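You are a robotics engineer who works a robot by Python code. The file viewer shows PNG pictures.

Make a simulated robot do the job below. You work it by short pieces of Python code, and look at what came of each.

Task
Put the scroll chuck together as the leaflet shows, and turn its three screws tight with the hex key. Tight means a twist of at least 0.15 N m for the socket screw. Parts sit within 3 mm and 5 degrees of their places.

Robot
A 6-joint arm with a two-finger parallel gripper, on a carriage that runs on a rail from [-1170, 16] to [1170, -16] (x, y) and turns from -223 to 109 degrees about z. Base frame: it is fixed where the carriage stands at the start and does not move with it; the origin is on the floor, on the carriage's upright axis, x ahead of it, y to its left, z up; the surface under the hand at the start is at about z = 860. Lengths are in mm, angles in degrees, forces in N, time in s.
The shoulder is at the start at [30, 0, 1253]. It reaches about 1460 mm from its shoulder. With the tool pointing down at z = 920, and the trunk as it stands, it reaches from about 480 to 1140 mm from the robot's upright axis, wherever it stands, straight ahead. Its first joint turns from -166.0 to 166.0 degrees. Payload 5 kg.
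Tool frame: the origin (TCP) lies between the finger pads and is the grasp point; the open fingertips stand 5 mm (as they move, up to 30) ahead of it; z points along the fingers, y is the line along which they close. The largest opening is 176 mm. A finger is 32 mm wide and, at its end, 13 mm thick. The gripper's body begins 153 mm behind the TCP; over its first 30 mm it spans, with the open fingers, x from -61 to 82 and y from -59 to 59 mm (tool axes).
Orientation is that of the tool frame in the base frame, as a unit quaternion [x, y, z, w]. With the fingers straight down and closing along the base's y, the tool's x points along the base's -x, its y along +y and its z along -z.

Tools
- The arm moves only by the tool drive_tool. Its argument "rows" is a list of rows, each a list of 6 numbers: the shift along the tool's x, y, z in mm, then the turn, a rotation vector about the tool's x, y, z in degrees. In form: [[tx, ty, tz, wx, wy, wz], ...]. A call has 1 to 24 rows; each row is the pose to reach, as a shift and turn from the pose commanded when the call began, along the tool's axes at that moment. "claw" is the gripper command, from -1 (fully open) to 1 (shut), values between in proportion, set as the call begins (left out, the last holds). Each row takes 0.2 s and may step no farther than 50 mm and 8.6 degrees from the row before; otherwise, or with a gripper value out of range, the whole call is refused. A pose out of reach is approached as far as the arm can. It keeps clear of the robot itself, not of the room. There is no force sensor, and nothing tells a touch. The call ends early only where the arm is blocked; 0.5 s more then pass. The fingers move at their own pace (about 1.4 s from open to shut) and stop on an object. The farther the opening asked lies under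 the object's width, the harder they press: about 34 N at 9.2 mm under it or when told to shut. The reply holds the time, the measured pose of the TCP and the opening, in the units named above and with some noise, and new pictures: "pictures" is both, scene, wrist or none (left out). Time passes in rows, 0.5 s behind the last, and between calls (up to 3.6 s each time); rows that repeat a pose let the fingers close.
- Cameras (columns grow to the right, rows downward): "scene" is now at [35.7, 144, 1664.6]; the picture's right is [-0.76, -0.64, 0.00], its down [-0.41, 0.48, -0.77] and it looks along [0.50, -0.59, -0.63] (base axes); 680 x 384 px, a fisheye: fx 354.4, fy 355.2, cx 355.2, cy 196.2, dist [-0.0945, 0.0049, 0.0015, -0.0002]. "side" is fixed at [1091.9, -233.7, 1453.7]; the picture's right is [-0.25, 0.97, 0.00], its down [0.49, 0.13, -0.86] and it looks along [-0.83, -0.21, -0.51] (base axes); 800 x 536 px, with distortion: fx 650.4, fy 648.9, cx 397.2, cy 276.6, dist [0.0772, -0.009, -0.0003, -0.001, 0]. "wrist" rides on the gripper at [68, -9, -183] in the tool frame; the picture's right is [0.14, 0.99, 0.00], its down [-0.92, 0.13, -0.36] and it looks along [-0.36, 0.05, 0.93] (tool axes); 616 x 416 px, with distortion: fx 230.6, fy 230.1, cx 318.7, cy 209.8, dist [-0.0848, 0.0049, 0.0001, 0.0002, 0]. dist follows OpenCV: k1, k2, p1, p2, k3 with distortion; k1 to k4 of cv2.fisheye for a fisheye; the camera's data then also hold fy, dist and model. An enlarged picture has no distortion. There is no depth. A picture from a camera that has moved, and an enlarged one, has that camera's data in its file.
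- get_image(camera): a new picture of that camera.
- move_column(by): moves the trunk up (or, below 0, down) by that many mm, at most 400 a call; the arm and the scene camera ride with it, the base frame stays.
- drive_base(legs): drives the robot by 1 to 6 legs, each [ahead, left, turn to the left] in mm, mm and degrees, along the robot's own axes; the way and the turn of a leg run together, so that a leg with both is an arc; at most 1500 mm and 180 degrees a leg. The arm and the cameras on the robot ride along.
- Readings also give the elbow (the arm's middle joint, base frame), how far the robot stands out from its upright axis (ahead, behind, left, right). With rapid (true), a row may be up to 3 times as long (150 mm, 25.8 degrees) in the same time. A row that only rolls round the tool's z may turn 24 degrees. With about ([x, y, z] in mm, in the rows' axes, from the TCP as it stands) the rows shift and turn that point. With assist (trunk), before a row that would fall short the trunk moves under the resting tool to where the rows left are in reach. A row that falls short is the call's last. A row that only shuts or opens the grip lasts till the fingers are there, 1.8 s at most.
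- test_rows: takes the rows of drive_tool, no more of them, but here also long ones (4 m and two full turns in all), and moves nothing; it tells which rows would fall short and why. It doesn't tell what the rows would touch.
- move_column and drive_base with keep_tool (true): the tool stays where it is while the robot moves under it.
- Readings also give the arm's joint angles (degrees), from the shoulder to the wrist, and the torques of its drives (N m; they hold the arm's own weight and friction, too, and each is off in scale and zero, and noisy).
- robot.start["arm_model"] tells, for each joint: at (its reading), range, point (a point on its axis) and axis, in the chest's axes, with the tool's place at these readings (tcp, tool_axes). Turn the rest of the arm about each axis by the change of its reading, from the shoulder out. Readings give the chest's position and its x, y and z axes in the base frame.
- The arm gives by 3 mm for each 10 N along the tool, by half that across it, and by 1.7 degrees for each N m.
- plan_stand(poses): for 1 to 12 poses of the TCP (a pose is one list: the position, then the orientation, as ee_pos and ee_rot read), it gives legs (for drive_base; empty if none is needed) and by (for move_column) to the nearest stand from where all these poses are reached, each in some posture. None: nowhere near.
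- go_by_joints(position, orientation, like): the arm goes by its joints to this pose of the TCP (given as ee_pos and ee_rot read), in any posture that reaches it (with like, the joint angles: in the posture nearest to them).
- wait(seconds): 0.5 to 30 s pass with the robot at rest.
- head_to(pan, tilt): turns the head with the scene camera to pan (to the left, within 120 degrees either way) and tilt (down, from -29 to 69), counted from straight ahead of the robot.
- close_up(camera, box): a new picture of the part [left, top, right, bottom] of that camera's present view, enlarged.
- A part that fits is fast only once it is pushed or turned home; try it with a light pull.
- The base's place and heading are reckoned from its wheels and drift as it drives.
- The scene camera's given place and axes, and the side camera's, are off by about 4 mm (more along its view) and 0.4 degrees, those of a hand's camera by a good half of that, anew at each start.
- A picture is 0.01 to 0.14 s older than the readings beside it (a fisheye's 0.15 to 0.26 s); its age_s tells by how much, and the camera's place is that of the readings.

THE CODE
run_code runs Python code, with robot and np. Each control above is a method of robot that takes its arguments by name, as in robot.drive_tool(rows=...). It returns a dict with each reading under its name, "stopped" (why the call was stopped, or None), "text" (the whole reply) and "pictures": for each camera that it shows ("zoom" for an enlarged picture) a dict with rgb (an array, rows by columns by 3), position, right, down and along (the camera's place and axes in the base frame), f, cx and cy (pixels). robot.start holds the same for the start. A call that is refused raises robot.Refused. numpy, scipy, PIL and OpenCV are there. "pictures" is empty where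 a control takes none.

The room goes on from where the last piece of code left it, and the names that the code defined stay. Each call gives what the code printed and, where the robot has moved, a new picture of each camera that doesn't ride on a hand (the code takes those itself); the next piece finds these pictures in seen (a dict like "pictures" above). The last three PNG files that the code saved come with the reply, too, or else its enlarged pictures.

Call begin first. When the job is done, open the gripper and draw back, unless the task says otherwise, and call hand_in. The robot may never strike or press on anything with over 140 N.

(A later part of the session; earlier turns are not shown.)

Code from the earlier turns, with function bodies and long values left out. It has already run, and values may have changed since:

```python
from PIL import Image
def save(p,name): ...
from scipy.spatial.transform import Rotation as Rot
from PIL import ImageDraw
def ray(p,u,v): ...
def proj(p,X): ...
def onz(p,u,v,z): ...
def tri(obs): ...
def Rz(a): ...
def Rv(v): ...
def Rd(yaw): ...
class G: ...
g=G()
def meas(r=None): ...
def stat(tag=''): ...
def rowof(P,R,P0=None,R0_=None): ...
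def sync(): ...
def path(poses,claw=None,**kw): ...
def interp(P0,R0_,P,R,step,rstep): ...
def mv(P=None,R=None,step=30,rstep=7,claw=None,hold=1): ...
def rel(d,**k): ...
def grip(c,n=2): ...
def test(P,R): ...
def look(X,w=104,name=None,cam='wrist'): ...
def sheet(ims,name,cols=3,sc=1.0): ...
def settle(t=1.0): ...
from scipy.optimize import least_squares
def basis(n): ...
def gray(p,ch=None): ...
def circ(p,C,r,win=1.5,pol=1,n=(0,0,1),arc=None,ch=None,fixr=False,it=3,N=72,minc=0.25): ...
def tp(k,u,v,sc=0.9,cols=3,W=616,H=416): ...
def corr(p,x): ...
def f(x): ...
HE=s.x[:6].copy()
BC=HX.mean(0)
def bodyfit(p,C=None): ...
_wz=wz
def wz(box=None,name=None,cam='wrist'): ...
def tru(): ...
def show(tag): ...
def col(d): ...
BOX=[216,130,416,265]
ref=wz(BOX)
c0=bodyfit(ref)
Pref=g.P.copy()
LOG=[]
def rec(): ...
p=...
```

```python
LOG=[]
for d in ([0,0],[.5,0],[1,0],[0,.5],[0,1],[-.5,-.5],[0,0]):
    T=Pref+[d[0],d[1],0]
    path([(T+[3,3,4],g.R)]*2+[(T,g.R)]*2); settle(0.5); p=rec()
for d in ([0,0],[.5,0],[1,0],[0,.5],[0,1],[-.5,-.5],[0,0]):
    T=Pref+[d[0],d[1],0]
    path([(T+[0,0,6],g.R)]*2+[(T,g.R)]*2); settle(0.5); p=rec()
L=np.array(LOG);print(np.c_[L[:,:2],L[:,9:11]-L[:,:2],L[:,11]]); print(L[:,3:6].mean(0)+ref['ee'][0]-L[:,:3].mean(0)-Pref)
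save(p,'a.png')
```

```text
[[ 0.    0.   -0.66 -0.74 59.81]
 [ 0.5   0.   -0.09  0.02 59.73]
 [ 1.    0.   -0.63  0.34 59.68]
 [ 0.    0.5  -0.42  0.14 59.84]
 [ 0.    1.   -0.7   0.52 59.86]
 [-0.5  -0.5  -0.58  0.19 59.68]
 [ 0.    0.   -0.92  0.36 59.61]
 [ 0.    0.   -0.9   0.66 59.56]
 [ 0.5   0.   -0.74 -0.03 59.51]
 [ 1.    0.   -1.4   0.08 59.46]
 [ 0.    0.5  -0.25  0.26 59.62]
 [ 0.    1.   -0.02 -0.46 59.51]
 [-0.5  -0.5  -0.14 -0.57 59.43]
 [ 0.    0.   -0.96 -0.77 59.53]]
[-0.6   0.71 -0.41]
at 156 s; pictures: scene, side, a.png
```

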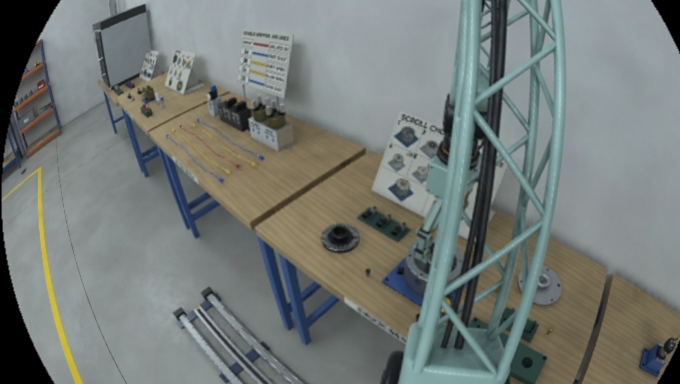

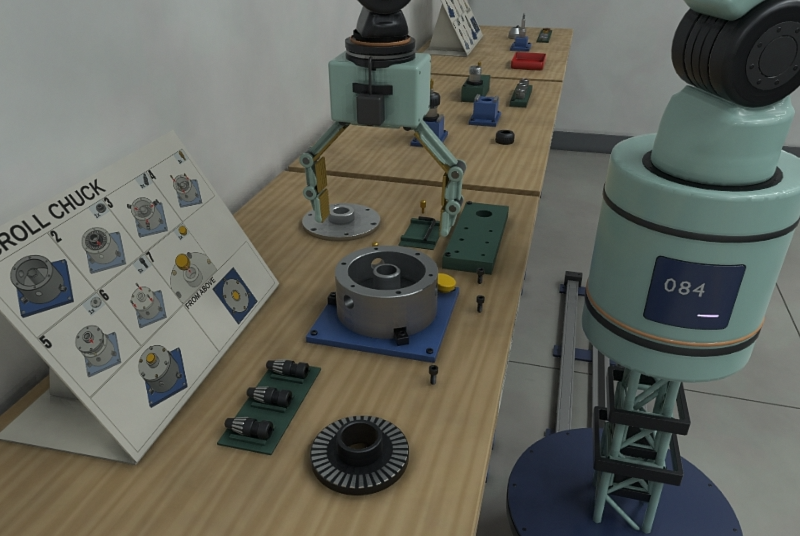

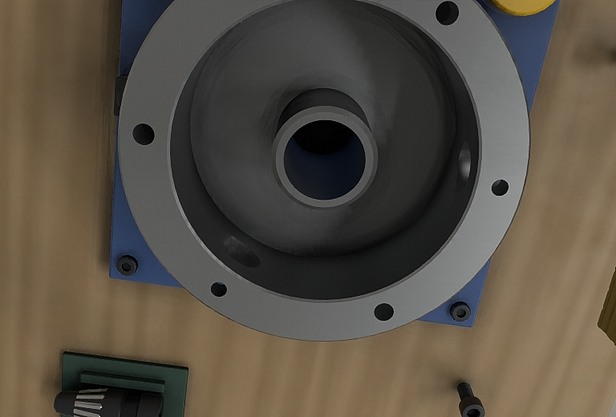

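```python
g.P=g.P+[-1.0,0.65,-0.3]
RN=np.array([[0.1375,0.9905,0.0002],[-0.9236,0.1282,-0.3613],[-0.3579,0.0495,0.9325]]).T
U,_,Vt=np.linalg.svd(RN);RN=U@Vt; TN=np.array([68,-9,-183.])
def wz(box=None,name=None,cam='wrist'):
    p=_wz(box,name,cam); p['cmd']=(g.P.copy(),g.R.copy()); p['q']=g.r['joint angles']
    if cam=='wrist':
        p['raw']={k:np.array(p[k]) for k in ('position','right','down','along')}
        p=fuse(p)
    return p
def fuse(p,he=None,wc=0.6):
    he=HE if he is None else he
    w=p['raw'];M=np.stack([w['right'],w['down'],w['along']],1)
    Rt=Rot.from_matrix([M@RN.T,p['ee'][1]]).mean([0.65,0.35]).as_matrix()
    Pm=0.5*(p['ee'][0]+w['position']-Rt@TN)
    if np.linalg.norm(Pm-p['cmd'][0])>2.5: wc=0
    Pt=wc*p['cmd'][0]+(1-wc)*Pm
    return setpose(p,Pt,Rt,he)
def setpose(p,Pt,Rt,he=None):
    he=HE if he is None else he
    q=dict(p);q['tool']=(Pt,Rt);q['position']=Pt+Rt@(TN+he[:3]);q['right'],q['down'],q['along']=(Rt@RN@Rv(he[3:])).T
    return q
def intool(p): return setpose(p,np.zeros(3),np.eye(3))
HE=np.r_[RN@HE[:3],HE[3:]]
CAL2=[]
for yaw,tx,ty,off,z in [(0,0,0,[0,0],1040),(0,0,25,[20,0],1030),(0,0,-25,[0,0],1030),(0,22,0,[0,0],1060),(0,-22,0,[0,0],1060),(45,0,0,[10,10],1030),(85,0,0,[0,0],1050),(85,0,25,[0,0],1030),(-45,0,0,[10,-10],1030),(-90,0,0,[0,-10],1040),(-90,0,-25,[0,-20],1030),(-135,0,0,[0,-10],1030),(-180,0,0,[-10,0],1040),(-180,0,25,[-10,0],1030),(-180,0,-25,[0,0],1030),(-225,0,0,[0,0],1040)]:
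    P=np.array([256+off[0],-464+off[1],z]);R=Rd(yaw)@Rv([tx,ty,0])
    t=test(P,R)
    if 'every row' not in t: print(yaw,tx,ty,t); continue
    mv(P,R,rstep=8); settle(); stat(yaw)
    CAL2.append(look(BC,220))
sheet(CAL2,'a.png',4,0.6)
```

```text
0 P [ 255.3 -464.6 1039.9] err [-0.7 -0.6 -0.1] rerr [ 0.   -0.11 -0.11] gap 175.8 q [64.1, 26.9, 0.0, 135.9, 0.2, 17.1, -64.3] stop None
0 P [ 274.6 -463.5 1031.3] err [-1.4  0.5  1.3] rerr [-0.36 -0.04 -0.04] gap 175.8 q [50.1, 34.4, 0.0, 126.2, -30.5, 40.0, -22.9] stop None
0 P [ 256.  -463.8 1029.5] err [ 0.   0.2 -0.5] rerr [-0.06 -0.18 -0.25] gap 175.8 q [79.6, 30.0, 0.0, 142.4, 84.1, 24.8, -161.8] stop None
0 22 0 would fall short: row 1 (row 1: joint 3, 6 at its end (1 is at the shoulder); short by 19.0 mm and 23.0 degrees; the last pose is in reach with the trunk moved by -50.0 mm; with assist the robot looks for a place from which the rows are in reach)
0 P [ 255.3 -462.9 1059.3] err [-0.7  1.1 -0.7] rerr [ 0.01 -0.16  0.2 ] gap 175.8 q [69.0, 32.6, 0.0, 122.1, 10.7, 46.6, -77.9] stop None
45 P [ 265.9 -454.5 1028.3] err [-0.1 -0.5 -1.7] rerr [0.06 0.15 0.18] gap 175.8 q [62.4, 27.9, 0.0, 136.7, -0.3, 15.3, -107.3] stop None
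85 P [ 257.2 -464.9 1049.5] err [ 1.2 -0.9 -0.5] rerr [-0.01 -0.32 -0.11] gap 175.8 q [64.1, 25.9, 0.0, 135.7, 0.7, 18.2, -149.6] stop None
85 0 25 would fall short: row 1 (row 1: joint 3 at its end (1 is at the shoulder); short by 6.0 mm and 6.0 degrees; the last pose is in reach with the trunk moved by -100.0 mm; with assist the robot looks for a place from which the rows are in reach)
-45 P [ 266.9 -473.1 1030. ] err [0.9 0.9 0. ] rerr [0.19 0.17 0.08] gap 175.8 q [63.4, 28.6, 0.0, 134.4, -0.1, 17.2, -18.4] stop None
-90 P [ 256.2 -472.8 1038.6] err [ 0.2  1.2 -1.4] rerr [ 0.   -0.16 -0.16] gap 175.8 q [64.6, 27.2, 0.0, 135.0, 0.5, 17.7, 25.0] stop None
-90 0 -25 would fall short: row 1 (row 1: the arm can't take that pose from this posture; short by 9.0 mm and 15.0 degrees; the last pose is in reach with the trunk moved by -100.0 mm; with assist the robot looks for a place from which the rows are in reach)
-135 P [ 256.6 -472.7 1030.5] err [0.6 1.3 0.5] rerr [-0.11 -0.04  0.18] gap 175.8 q [64.5, 28.3, 0.0, 135.2, 0.2, 16.5, 70.1] stop None
-180 P [ 246.6 -464.2 1038.9] err [ 0.6 -0.2 -1.1] rerr [ 0.11 -0.11 -0.11] gap 175.8 q [65.0, 26.7, 0.0, 136.4, 0.0, 16.9, 115.2] stop None
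-180 P [ 245.8 -464.6 1029.5] err [-0.2 -0.6 -0.5] rerr [-0.09  0.04 -0.14] gap 175.8 q [80.7, 29.8, 0.0, 142.5, 83.0, 24.7, 18.1] stop None
-180 P [ 256.7 -463.9 1029.1] err [ 0.7  0.1 -0.9] rerr [-0.02  0.07 -0.11] gap 175.8 q [51.6, 34.1, 0.0, 127.6, -31.7, 39.1, 156.9] stop None
-225 P [ 256.8 -464.6 1041.3] err [ 0.8 -0.6  1.3] rerr [-0.04 -0.11  0.23] gap 175.8 q [64.0, 26.9, 0.0, 136.0, 0.1, 17.0, 160.6] stop None
at 195 s; pictures: scene, side, a.png
```

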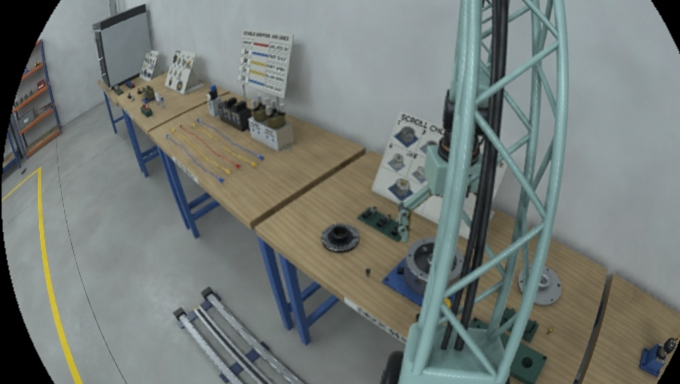

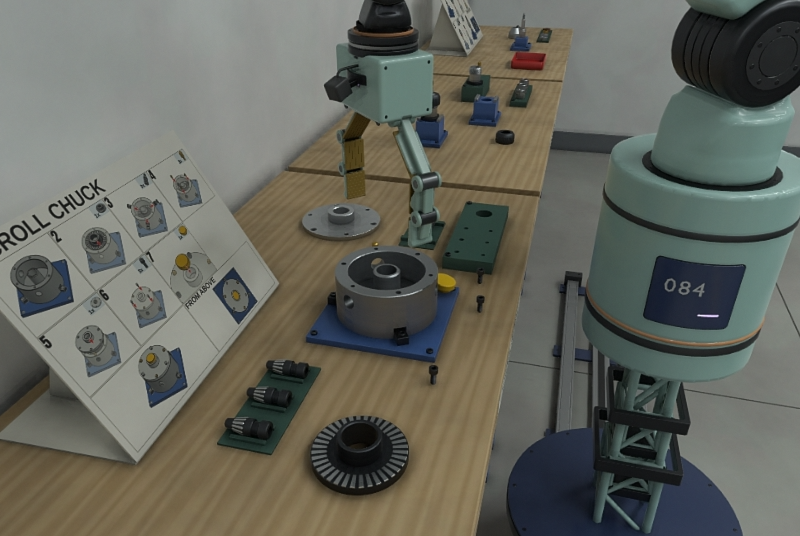

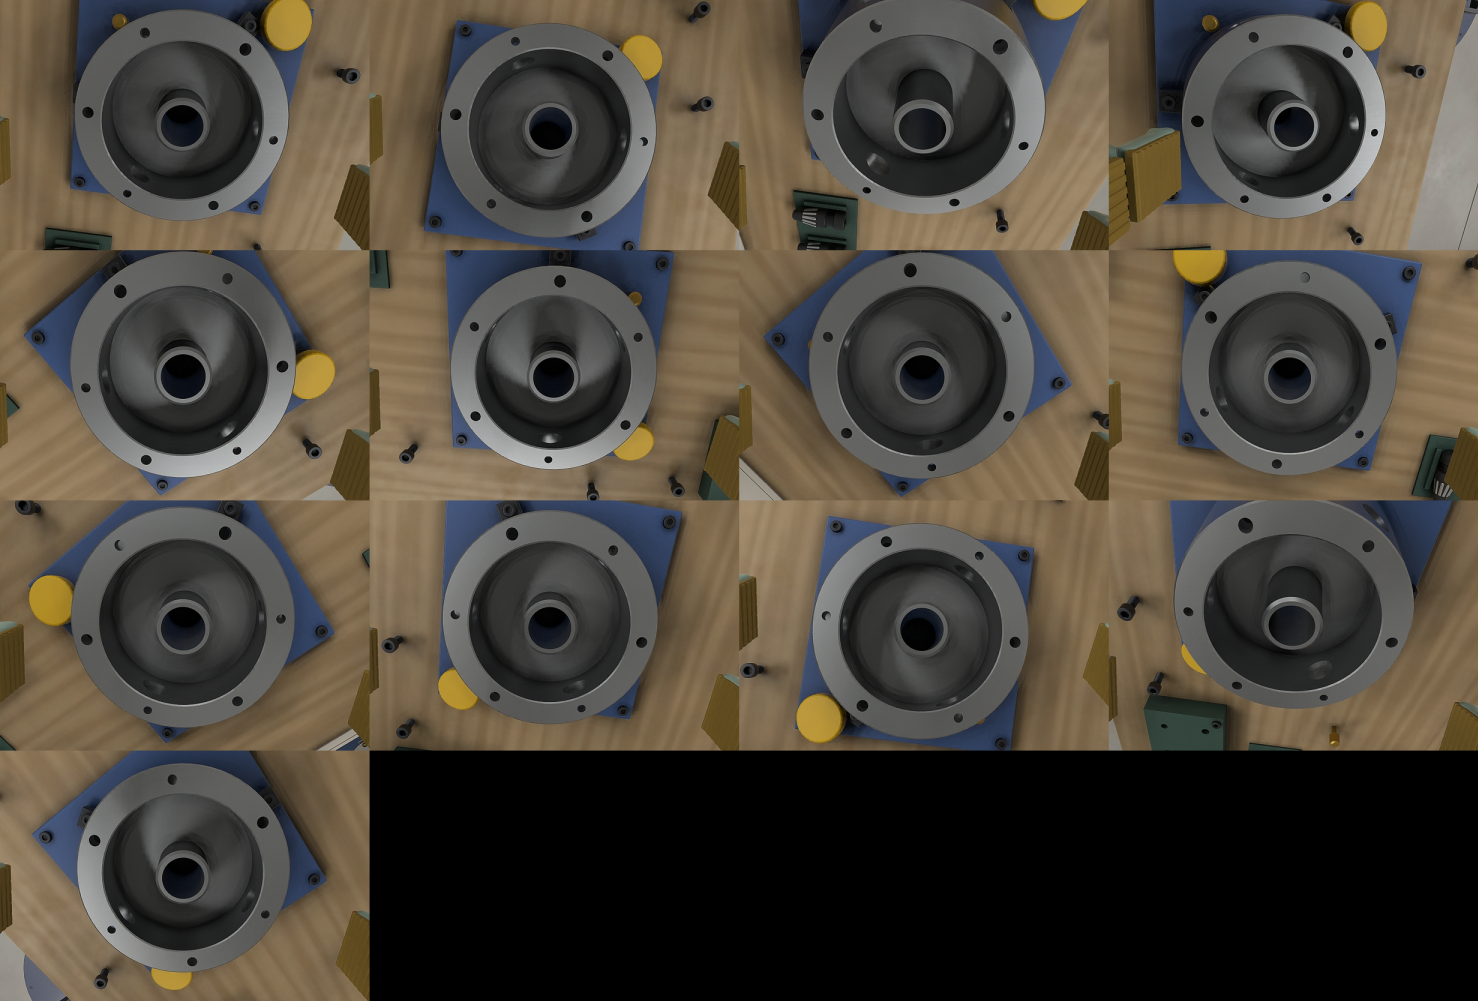

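```python
ANG=dict(A=-90,B=-150,C=150,D=90,E=30,F=-30); BA=-0.85
def hole(k,C=None,a=None,r=70.):
    C=BC if C is None else C; a=BA if a is None else a; t=np.radians(ANG[k]+a); return C+[r*np.cos(t),r*np.sin(t),0]
def findholes(p):
    c=circ(p,BC,59.5,4,pol=1,N=120,it=4); d=c[0]-BC; out=[]
    for k in ANG:
        h=circ(p,hole(k)+d,4.03 if k in 'ACE' else 3.28,1.3,it=3,N=36)
        if h[3]>0.65 and abs(h[1]-(4.03 if k in 'ACE' else 3.28))<0.35: out.append((k,proj(p,h[0])[0]))
    return out
OB2=[(i,k,uv) for i,p in enumerate(CAL2) for k,uv in findholes(p)];print(len(OB2));n=len(CAL2)
def f(x):
    T=x[11:11+3*n].reshape(-1,3);W=x[11+3*n:].reshape(-1,3)
    cs=[setpose(p,p['tool'][0]+T[i],Rv(W[i])@p['tool'][1],x[:6]) for i,p in enumerate(CAL2)];out=[]
    for i,k,uv in OB2:
        X=hole(k,x[6:9],x[9],x[10]);c=cs[i]
        out+=list((proj(c,X)[0]-uv)*((X-c['position'])@c['along'])/c['f']/0.06)
    return np.r_[out,x[:3]/3,x[3:6]/0.3,(T/0.35).ravel(),(W/0.06).ravel()]
s=least_squares(f,np.r_[HE,BC,BA,70,np.zeros(6*n)],loss='soft_l1',f_scale=2)
cov=np.linalg.inv(s.jac.T@s.jac);print(s.x[:11]);print(np.sqrt(np.diag(cov))[:11]);print(np.c_[s.x[11:11+3*n].reshape(-1,3),s.x[11+3*n:].reshape(-1,3)],s.fun[:2*len(OB2)].std()*0.06)
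HE=s.x[:6].copy();BC=s.x[6:9].copy();BA=s.x[9]
CAL2=[setpose(p,p['tool'][0]+s.x[11+3*i:14+3*i],Rv(s.x[11+3*n+3*i:14+3*n+3*i])@p['tool'][1]) for i,p in enumerate(CAL2)]
def draw(p,items,name=None,sc=1):
    im=Image.fromarray(p['rgb']); im=im.resize((im.width*sc,im.height*sc),Image.BICUBIC); d=ImageDraw.Draw(im)
    for it in items:
        uv=(proj(p,it)+.5)*sc-.5
        if len(uv)==1: u,v=uv[0]; d.line([u-4,v,u+4,v],fill='red');d.line([u,v-4,u,v+4],fill='red')
        else:
            for u,v in uv: d.point([u,v],fill='red')
    if name: im.save(name)
    return np.array(im)
def ring(C,r,n=(0,0,1),N=90):
    a,b,n=basis(n);t=np.linspace(0,2*np.pi,N,endpoint=False);return np.array(C)+r*(np.cos(t)[:,None]*a+np.sin(t)[:,None]*b)
def mcirc(ps,C,r,**k):
    "circle seen in several pictures: triangulate centre, radius"
    C=np.array(C,float)
    for _ in range(3):
        cs=[circ(p,C,r,**k) for p in ps]; gd=[(p,c) for p,c in zip(ps,cs) if c[3]>0.4]
        C,e=tri([(p,*proj(p,c[0])[0]) for p,c in gd]); r=np.median([c[1] for p,c in gd])
    return C,round(r,2),e.round(2)
print(mcirc(CAL2,BC-[0,0,5],15,win=3,pol=1))
sheet([draw(CAL2[i],[ring(BC,82),ring(BC,59.5),ring(BC-[0,0,5],15),ring(BC-[0,0,5],20)]) for i in (2,3,11,1)],'a.png',2,1.3)
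```

```text
78
[  -0.01   -0.13    4.51   -0.19    0.33    0.08  253.79 -463.73  948.67   -0.77   69.43]
[0.59 0.25 1.78 0.03 0.06 0.1  0.11 0.11 0.79 0.11 0.62]
[[ 0.08 -0.37  0.14 -0.02 -0.    0.04]
 [ 0.08  0.59  0.06  0.02  0.    0.01]
 [-0.35 -0.12 -0.47  0.01 -0.    0.02]
 [ 0.09  0.38 -0.19  0.02  0.    0.  ]
 [ 0.49 -0.27 -0.18 -0.03 -0.02 -0.03]
 [-0.08  0.03 -0.13 -0.01  0.    0.  ]
 [ 0.17 -0.1  -0.32  0.01 -0.01 -0.07]
 [-0.06  0.39  0.45  0.    0.02 -0.  ]
 [-0.23 -0.11 -0.14 -0.01 -0.    0.01]
 [-0.3   0.09  0.46  0.02  0.01  0.04]
 [ 0.24 -0.17  0.09 -0.01 -0.01  0.  ]
 [-0.04  0.06  0.2  -0.02  0.01 -0.03]
 [-0.06 -0.26  0.07 -0.02  0.01  0.  ]] 0.012798722913169766
(array([ 253.79, -463.74,  947.68]), np.float64(15.81), array([0.01, 0.02, 0.01, 0.02, 0.02, 0.01, 0.02, 0.01, 0.02, 0.01, 0.02, 0.02, 0.01]))
at 195 s; pictures: a.png
```

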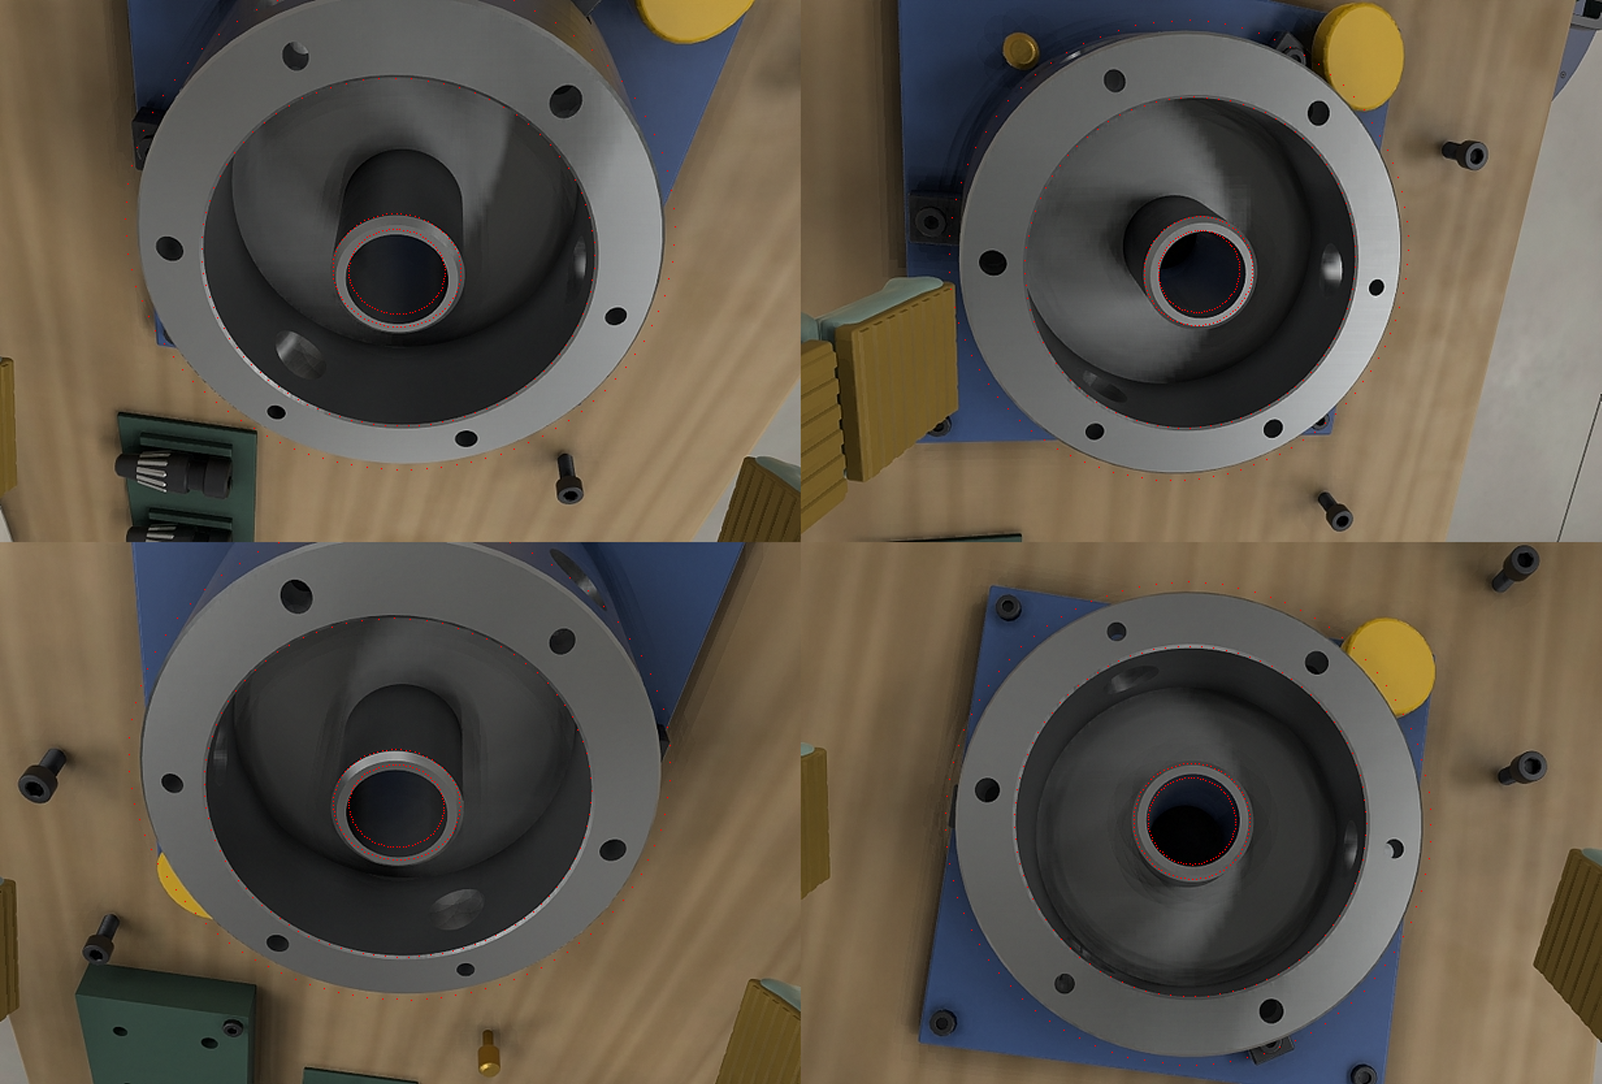

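```python
def f2(x): return np.r_[f(x),(x[10]-70)/0.08]
s=least_squares(f2,np.r_[HE,BC,BA,70,np.zeros(6*n)],loss='linear')
print(s.x[:11]);HE=s.x[:6].copy();BC=s.x[6:9].copy();BA=s.x[9]
CAL2=[setpose(p,p['tool'][0]+s.x[11+3*i:14+3*i],Rv(s.x[11+3*n+3*i:14+3*n+3*i])@p['tool'][1]) for i,p in enumerate(CAL2)]
BC0=BC.copy()
print('boss bore',mcirc(CAL2,BC-[0,0,1],16,win=1,pol=1))
print('cavity',mcirc(CAL2,BC-[0,0,1],59,win=2,pol=1))
mv([256,-464,1130],Rd(-110),rstep=8); mv(R=Rd(-40),rstep=8); settle()
r=robot.drive_base(legs=[[-250,0,0]]); print(r['text']); g.r=r
def resync(R=None,n=8):
    "re-estimate the commanded pose from readings over a few small free moves"
    settle(1.0); g.P,g.R=meas(); E=[];W=[]
    for d in ([0,0,4],[4,0,0],[0,4,0],[0,0,-4],[-4,0,0],[0,-4,0],[3,3,3],[-3,-3,-3])[:n]:
        rel(d,hold=2); p=wz(); w=p['raw'];M=np.stack([w['right'],w['down'],w['along']],1)@RN.T
        E+=[meas()[0]-g.P,w['position']-M@TN-g.P]; W+=[Rot.from_matrix(M@g.R.T).as_rotvec(),Rot.from_matrix(meas()[1]@g.R.T).as_rotvec()]
    g.P=g.P+np.mean(E,0); g.R=Rot.from_rotvec(np.mean(W,0)).as_matrix()@g.R
    print('resync',np.mean(E,0),np.std(E,0),np.degrees(np.mean(W,0)))
resync(); stat(); print(np.degrees(Rot.from_matrix(g.R@Rd(-40).T).as_rotvec())); wz(None,'a.png');
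```

```text
[   0.48   -0.14    2.87   -0.18    0.31    0.1   253.76 -463.72  948.14   -0.8    70.  ]
boss bore (array([ 253.76, -463.73,  947.15]), np.float64(15.94), array([0.  , 0.02, 0.02, 0.02, 0.02, 0.  , 0.02, 0.01, 0.02, 0.01, 0.02, 0.02, 0.01]))
cavity (array([ 253.74, -463.71,  946.93]), np.float64(59.98), array([0.06, 0.01, 0.26, 0.05, 0.04, 0.01, 0.06, 0.05, 0.04, 0.03, 0.04, 0.06, 0.02]))
clock: 203.3
ee_pos: [-0.1, -461.5, 1130.4]
ee_rot: [0.346, 0.938, 0.001, 0.001]
finger_gap: 175.8
joint angles: [64.1, 18.4, 0.0, 132.5, 0.2, 29.0, -24.1]
joint torques: [0.91, -35.28, 2.19, -11.56, -0.06, -1.02, -0.41]
elbow: [-116.4, -221.7, 1854.6]
trunk travel left (down, up): [-218.0, 132.0]
robot x, y, heading: [-253.7, 4.9, -0.6]
stands out: [1654.0, 1148.0, 349.0, 561.0]
chest position: [-253.1, 3.0, 1250.8]
chest axes: [[1.0, -0.0062, 0.0], [0.0062, 1.0, -0.0002], [0.0, 0.0002, 1.0]]
head pan, tilt: [-49.9, 39.3]
resync [ 1.01 -1.11 -0.04] [0.69 0.83 0.59] [-0.07  0.03  0.03]
 P [  -0.8 -461.9 1130. ] err [-0.7  0.3 -0.2] rerr [ 0.07 -0.03 -0.03] gap 175.8 q [64.1, 18.5, 0.0, 132.5, 0.3, 29.1, -24.2] stop None
[-0.   -0.11 -0.57]
at 210 s; pictures: scene, side, a.png
```

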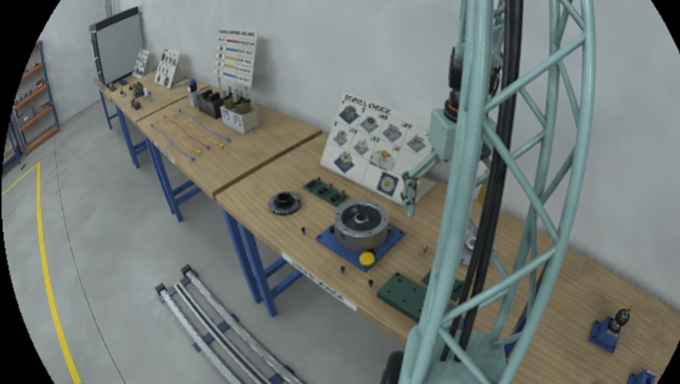

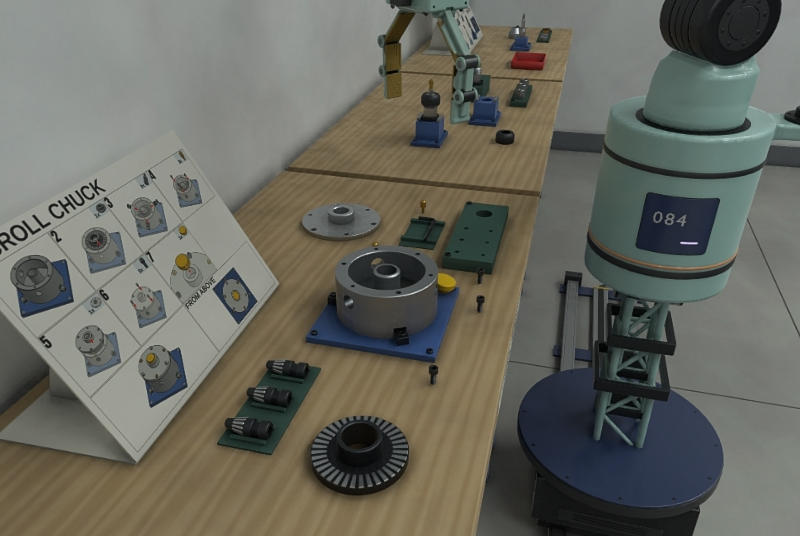

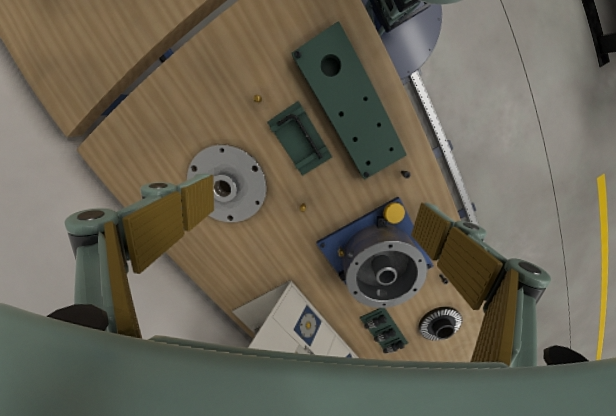

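```python
g.R=Rz(-0.57)@Rd(-40)
def locbody(ps):
    out=[]
    for p in ps:
        hs=findholes(p)
        def ff(x): return np.concatenate([(proj(p,hole(k,BC+x[:3],BA+x[3]))[0]-uv) for k,uv in hs])
        s=least_squares(ff,np.zeros(4)); out.append(s.x); print(len(hs),s.x,s.fun.std().round(2))
    return np.mean(out,0)
V=[]
for yaw,P in [(-40,[256,-464,1040]),(-130,[256,-464,1040]),(50,[256,-464,1040])]:
    mv(P,Rd(yaw),rstep=8); settle(); stat(); V.append(look(BC,220))
d=locbody(V); BC=BC+d[:3]; BA+=d[3]; print(BC,BA)
SC=np.array([557,-410,890.]); PN=np.array([490,-560,878.])
VS=[];VP=[]
for yaw,P in [(0,[557,-410,1000]),(-90,[557,-410,1000]),(-170,[557,-410,1000])]:
    mv(P,Rd(yaw),rstep=8); settle(); stat(); VS.append(look(SC,170))
grip(0.3)
for yaw,P in [(-170,[490,-540,1000]),(-90,[490,-560,1000]),(0,[490,-540,1000])]:
    mv(P,Rd(yaw),rstep=8); settle(); stat(); VP.append(look(PN,200))
sheet(VS+VP,'a.png',3,1)
```

```text
P [ 256.2 -462.7 1040.9] err [0.2 1.3 0.9] rerr [ 0.    0.   -0.24] gap 175.8 q [43.8, 34.1, 0.0, 117.0, -0.1, 28.9, -4.0] stop None
 P [ 256.5 -463.4 1040.8] err [0.5 0.6 0.8] rerr [ 0.06  0.15 -0.2 ] gap 175.8 q [43.9, 34.2, 0.0, 116.8, 0.0, 29.1, 85.9] stop None
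 P [ 255.7 -465.1 1040.5] err [-0.3 -1.1  0.5] rerr [-0.04 -1.42 90.48] gap 175.8 q [44.6, 34.1, 0.0, 116.9, 2.7, 29.0, 172.2] stop None
6 [ 0.21 -0.44  0.15 -0.03] 0.04
5 [ 0.2   0.19  0.35 -0.04] 0.03
6 [ 0.85  0.37 -0.48 -0.07] 0.03
[ 254.18 -463.68  948.15] -0.847891944550743
 P [ 248.9 -437.9 1038.1] err [-308.1  -27.9   38.1] rerr [ -1.77  -3.68 136.74] gap 175.8 q [44.4, 33.2, 0.0, 120.1, 6.9, 26.7, 172.4] stop None
 P [ 247.5 -437.6 1037.1] err [-309.5  -27.6   37.1] rerr [   5.09    1.35 -136.13] gap 175.8 q [45.0, 33.1, 0.0, 120.5, 9.3, 26.2, 172.6] stop None
 P [ 245.5 -440.4 1036.2] err [-311.5  -30.4   36.2] rerr [  5.4   -2.54 -59.69] gap 175.8 q [45.8, 33.1, 0.0, 120.8, 12.8, 25.9, 172.1] stop None
 P [ 104.3 -447.8 1022.2] err [-385.7   92.2   22.2] rerr [  5.27  -2.43 -59.69] gap 61.2 q [57.1, 30.7, 0.0, 131.4, 17.4, 19.0, 155.8] stop None
 P [  84.9 -458.4 1022. ] err [-405.1  101.6   22. ] rerr [  5.43  -2.55 -59.76] gap 61.2 q [59.3, 30.5, 0.0, 131.7, 17.6, 19.1, 73.5] stop None
 P [  99.2 -448.1 1022.6] err [-390.8   91.9   22.6] rerr [  5.4   -2.28 -59.75] gap 61.2 q [57.2, 30.3, 0.0, 131.5, 16.8, 19.4, -13.7] stop None
at 238 s; pictures: scene, side, a.png
```

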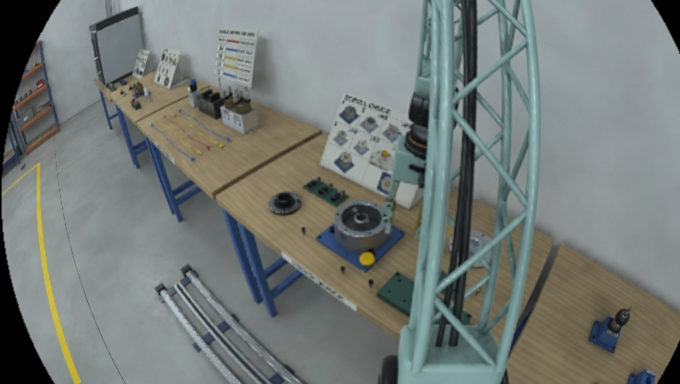

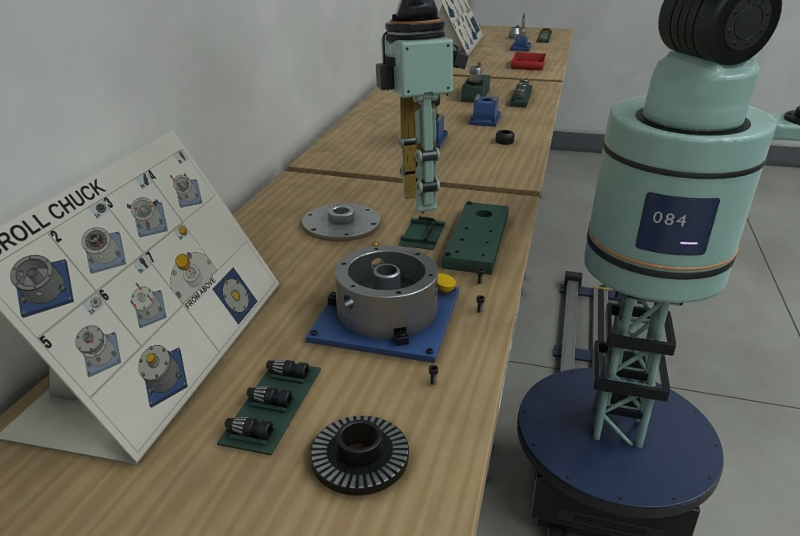

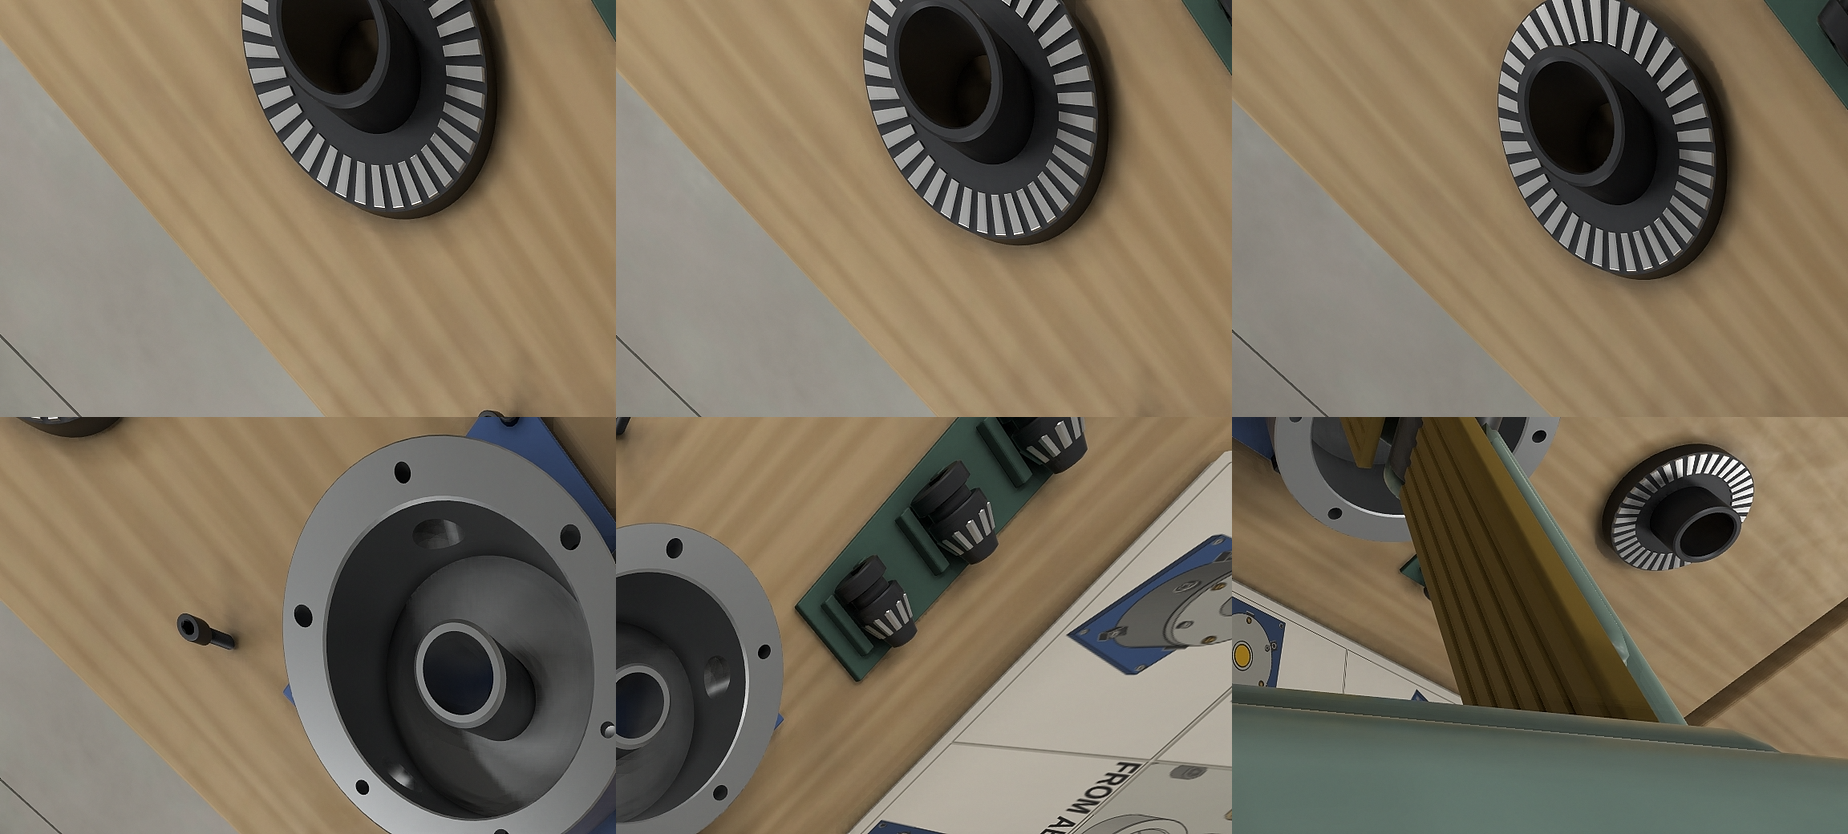

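```python
g.base=np.array([-253.,3.5])
def path(poses,claw=None,tol=(7,3.5),check=True,**kw):
    for i in range(0,len(poses),24):
        ch=poses[i:i+24]
        a=dict(rows=[rowof(P,R) for P,R in ch],**kw)
        if check and np.abs(a['rows']).max()>1e-6:
            t=robot.test_rows(rows=a['rows'])['text']
            if 'every row is in reach' not in t: raise RuntimeError('not in reach: '+t)
        if claw is not None: a['claw']=float(claw); g.claw=claw
        g.r=robot.drive_tool(**a)
        g.P,g.R=np.array(ch[-1][0],float),ch[-1][1]
        P,R=meas(); e=np.linalg.norm(P-g.P); er=np.degrees(Rot.from_matrix(R@g.R.T).magnitude())
        if g.r['stopped'] or 'short' in g.r['text'] or e>tol[0] or er>tol[1]:
            print('PROBLEM',e,er,g.r['text']); raise RuntimeError('off path')
    return g.r
def azim(P): return np.degrees(np.arctan2(P[1]-g.base[1],P[0]-g.base[0]-30))
def mv(P=None,R=None,step=30,rstep=8,claw=None,hold=1,**kw):
    P=g.P.copy() if P is None else np.array(P,float); R=g.R if R is None else R
    w=np.degrees(Rot.from_matrix(g.R.T@R).as_rotvec())
    q7=g.r['joint angles'][6]+w[2]+azim(P)-azim(g.P)
    if g.R[2,2]<-0.98 and R[2,2]<-0.98 and abs(q7)>170 and abs(q7-360*np.sign(q7))<170:
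        Rm=g.R@Rz((w[2]-360*np.sign(q7))/2); Pm=(g.P+P)/2
        ps=interp(g.P,g.R,Pm,Rm,step,rstep)+interp(Pm,Rm,P,R,step,rstep)
    else: ps=interp(g.P,g.R,P,R,step,rstep)
    return path(ps+[(P,R)]*hold,claw,**kw)
def resync(n=8):
    settle(1.0); g.P,g.R=meas(); E=[];W=[]
    for d in ([0,0,5],[8,0,0],[0,8,0],[-8,0,0],[0,-8,0],[5,5,5],[-10,-10,0],[5,5,-10])[:n]:
        rel(d,hold=3); p=wz(); w=p['raw'];M=np.stack([w['right'],w['down'],w['along']],1)@RN.T
        E+=[meas()[0]-g.P,w['position']-M@TN-g.P]; W+=[Rot.from_matrix(M@g.R.T).as_rotvec(),Rot.from_matrix(meas()[1]@g.R.T).as_rotvec()]
    g.P=g.P+np.mean(E,0); g.R=Rot.from_rotvec(np.mean(W,0)).as_matrix()@g.R
    print('resync',np.mean(E,0),np.std(E,0),np.degrees(np.mean(W,0)))
print(g.r['text'])
settle(); g.P,g.R=meas()
mv([150,-470,1080],Rd(-40)); resync(); mv([150,-470,1080],Rd(-40)); settle(); stat(); wz(None,'a.png');
```

```text
clock: 237.6
ee_pos: [99.2, -448.1, 1022.6]
ee_rot: [0.498, 0.866, 0.045, 0.019]
finger_gap: 61.2
joint angles: [57.2, 30.3, 0.0, 131.5, 16.8, 19.4, -13.7]
joint torques: [0.38, -44.37, 1.37, -8.19, 0.04, -0.89, -0.2]
elbow: [-26.5, -307.5, 1789.3]
trunk travel left (down, up): [-218.0, 132.0]
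robot x, y, heading: [-255.0, 3.2, -0.3]
stands out: [1654.0, 1147.0, 349.0, 532.0]
chest position: [-252.9, 2.3, 1250.2]
chest axes: [[1.0, -0.0062, 0.0], [0.0062, 1.0, 0.0], [0.0, 0.0, 1.0]]
head pan, tilt: [-49.9, 39.3]
resync [ 1.26  0.69 -0.2 ] [0.81 1.   0.57] [-0.07  0.01 -0.  ]
 P [ 149.6 -469.6 1080.1] err [-0.4  0.4  0.1] rerr [-0.11  0.04  0.01] gap 61.2 q [51.3, 27.4, 0.0, 124.3, -0.3, 28.2, -11.3] stop None
at 249 s; pictures: scene, side, a.png
```

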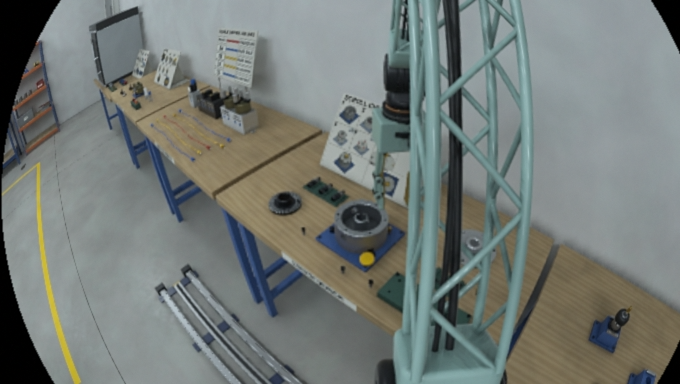

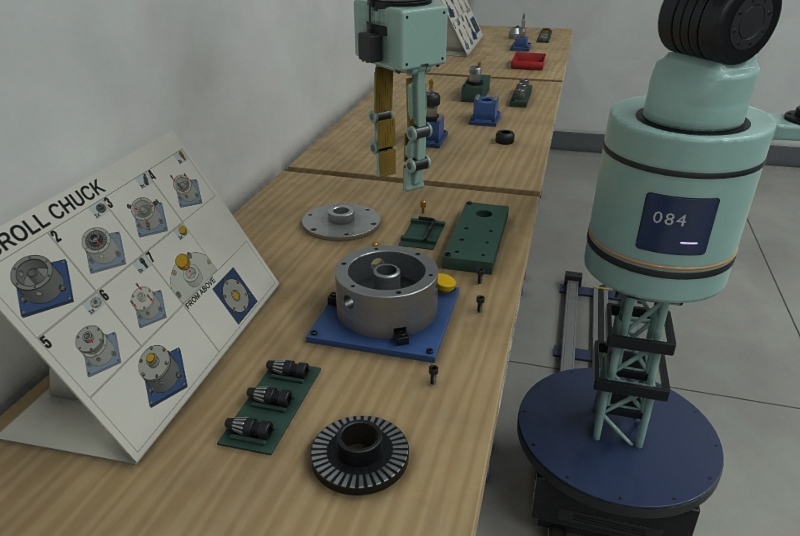

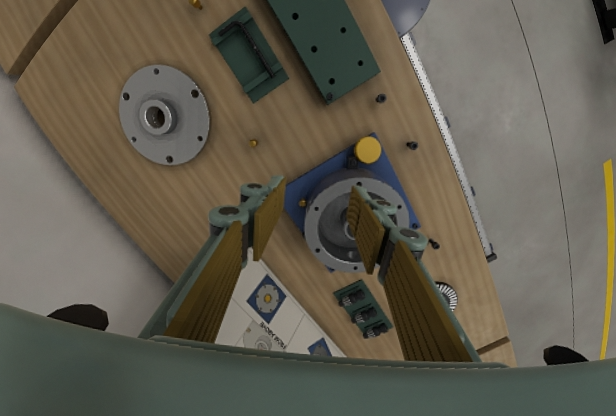

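```python
VS=[];VP=[]
grip(-0.6)
for yaw,P in [(0,[557,-410,1000]),(-90,[557,-410,1000]),(-170,[557,-410,1000])]:
    mv(P,Rd(yaw)); settle(); stat(); VS.append(look(SC,170))
for yaw,P in [(-90,[490,-540,1010]),(0,[490,-520,1010]),(90,[490,-540,1010])]:
    mv(P,Rd(yaw)); settle(); stat(); VP.append(look(PN,200))
sheet(VS+VP,'a.png',3,1)
```

```text
P [ 557.6 -411.7 1003. ] err [ 0.6 -1.7  3. ] rerr [-0.11  0.23  0.23] gap 141.2 q [27.5, 49.4, 0.0, 86.1, -0.3, 44.5, -27.8] stop None
 P [ 554.9 -408.9 1000.8] err [-2.1  1.1  0.8] rerr [-0.08 -0.08 -0.  ] gap 141.2 q [27.5, 49.3, 0.0, 86.7, -0.1, 43.9, 62.2] stop None
 P [ 557.7 -409.2 1000. ] err [0.7 0.8 0. ] rerr [-0.01  0.11 -0.02] gap 141.2 q [27.5, 49.5, 0.0, 86.3, -0.1, 44.3, 142.1] stop None
 P [ 489.4 -539.1 1010. ] err [-0.6  0.9  0. ] rerr [-0.    0.16 -0.  ] gap 141.2 q [36.8, 49.8, 0.0, 83.8, -0.1, 46.5, 52.9] stop None
 P [ 489.1 -520.  1011. ] err [-0.9  0.   1. ] rerr [-0.11 -0.11 -0.11] gap 141.2 q [35.9, 48.7, 0.0, 86.4, 0.0, 44.6, -36.2] stop None
 P [ 489.2 -538.6 1011.4] err [-0.8  1.4  1.4] rerr [-0.08 -0.08 -0.16] gap 141.2 q [36.9, 49.7, 0.0, 84.2, 0.0, 46.1, -127.1] stop None
at 274 s; pictures: scene, side, a.png
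```

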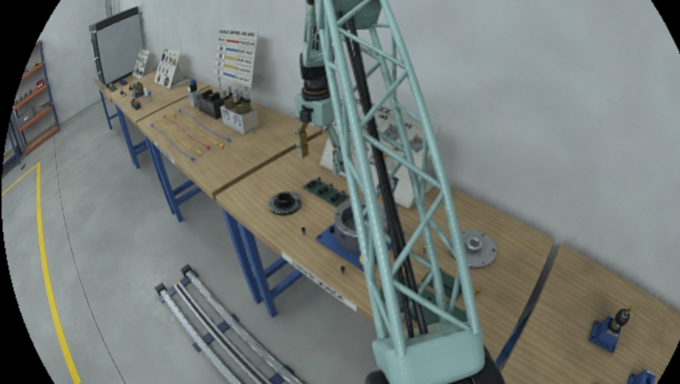

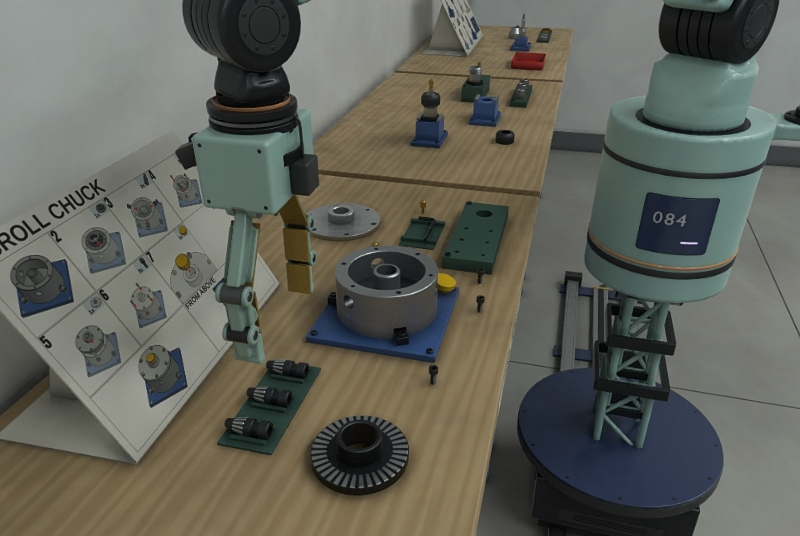

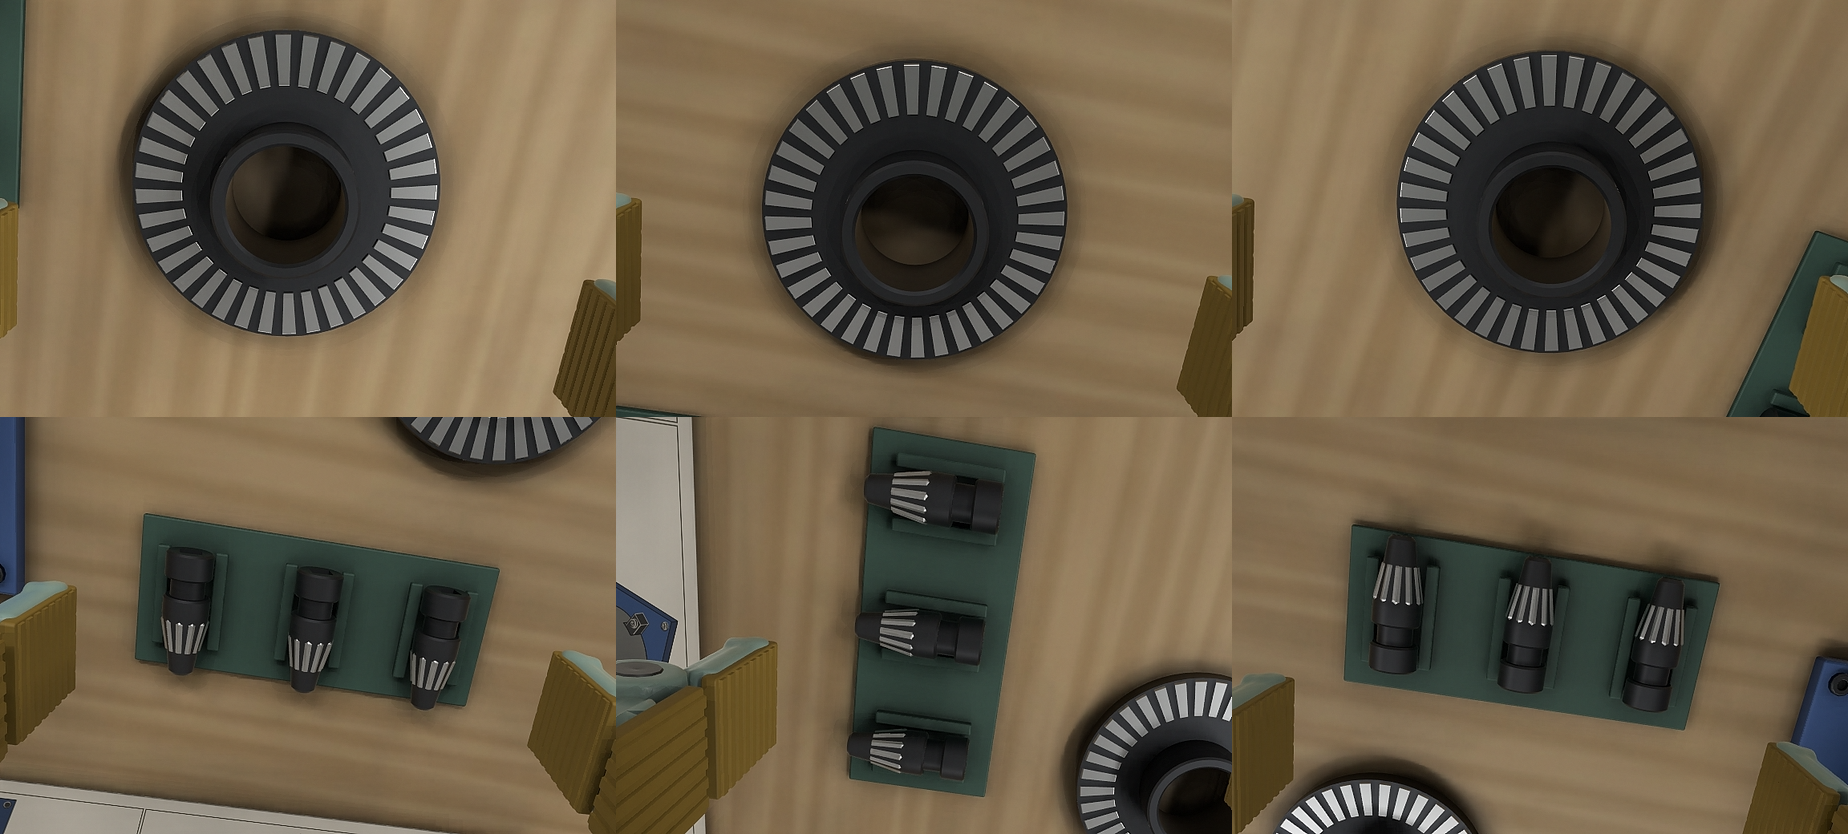

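```python
def T1(ps,*o): 
    X,e=tri([(ps[k],*tp(kk,u,v,1.0)) for k,kk,u,v in o]); return X,e.round(2)
X,e=T1(VS,(0,0,287,182),(1,1,915,208),(2,2,1549,201));print(X,e)
print('disc',mcirc(VS,X,56,win=5,pol=1))
X,e=T1(VS,(0,0,287,205),(1,1,916,232),(2,2,1549,225));print(X,e)
print('hub in',mcirc(VS,X,21,win=2,pol=1,ch=[-1,0,1.3]),mcirc(VS,X,21,win=2,pol=1))
print('tray corners',T1(VP,(0,3,145,514),(1,4,1035,454),(2,5,1686,729)),T1(VP,(0,3,499,569),(1,4,985,796),(2,5,1345,680)),T1(VP,(0,3,136,659),(1,4,874,427),(2,5,1718,578)))
sz=wz([290,220,500,370],None,'side')
# side camera correction from the six holes and scroll
hs=[('A',215,156),('B',331,103),('C',480,121),('D',527,198),('E',411,260),('F',248,237)]
ob=[]
for k,u,v in hs:
    c=circ(sz,onz(sz,u,v,BC[2]),4.03 if k in 'ACE' else 3.28,1.5,N=36,fixr=True); ob.append((hole(k),proj(sz,c[0])[0])); print(k,c[0]-hole(k),c[2:])
mv([490,-480,1030],Rd(0)); mv([560,-380,1030],Rd(0),claw=0.3); settle()
sz2=wz([200,345,450,505],'a.png','side')
look([490,-560,875],100,'b.png','side');
```

```text
[ 554.49 -417.26  851.94] [0.69 0.9  0.3 ]
disc (array([ 554.68, -417.18,  871.96]), np.float64(58.96), array([0.45, 0.61, 0.31]))
[ 554.87 -416.47  892.74] [0.72 0.99 0.36]
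hub in (array([ 554.71, -417.07,  894.29]), np.float64(21.41), array([0.31, 0.47, 0.2 ])) (array([ 554.97, -417.03,  893.85]), np.float64(21.89), array([0.2 , 0.32, 0.27]))
tray corners (array([ 408.66, -520.69,  863.69]), array([0.27, 0.49, 0.72])) (array([ 577.62, -522.7 ,  863.73]), array([0.26, 0.36, 0.21])) (array([ 407.45, -593.36,  858.86]), array([0.8 , 0.93, 0.58]))
A [-5.73 -0.89  0.  ] (0.060028759588711456, 1.0)
B [-6.   -0.95  0.  ] (0.03632931072556933, 1.0)
C [-6.3  -0.78  0.  ] (0.06286884696343842, 1.0)
D [-6.29 -0.57  0.  ] (0.03743908155576392, 1.0)
E [-5.96 -0.52  0.  ] (0.0607311233069594, 1.0)
F [-5.66 -0.68  0.  ] (0.023238166817405537, 1.0)
at 279 s; pictures: scene, side, a.png, b.png
```

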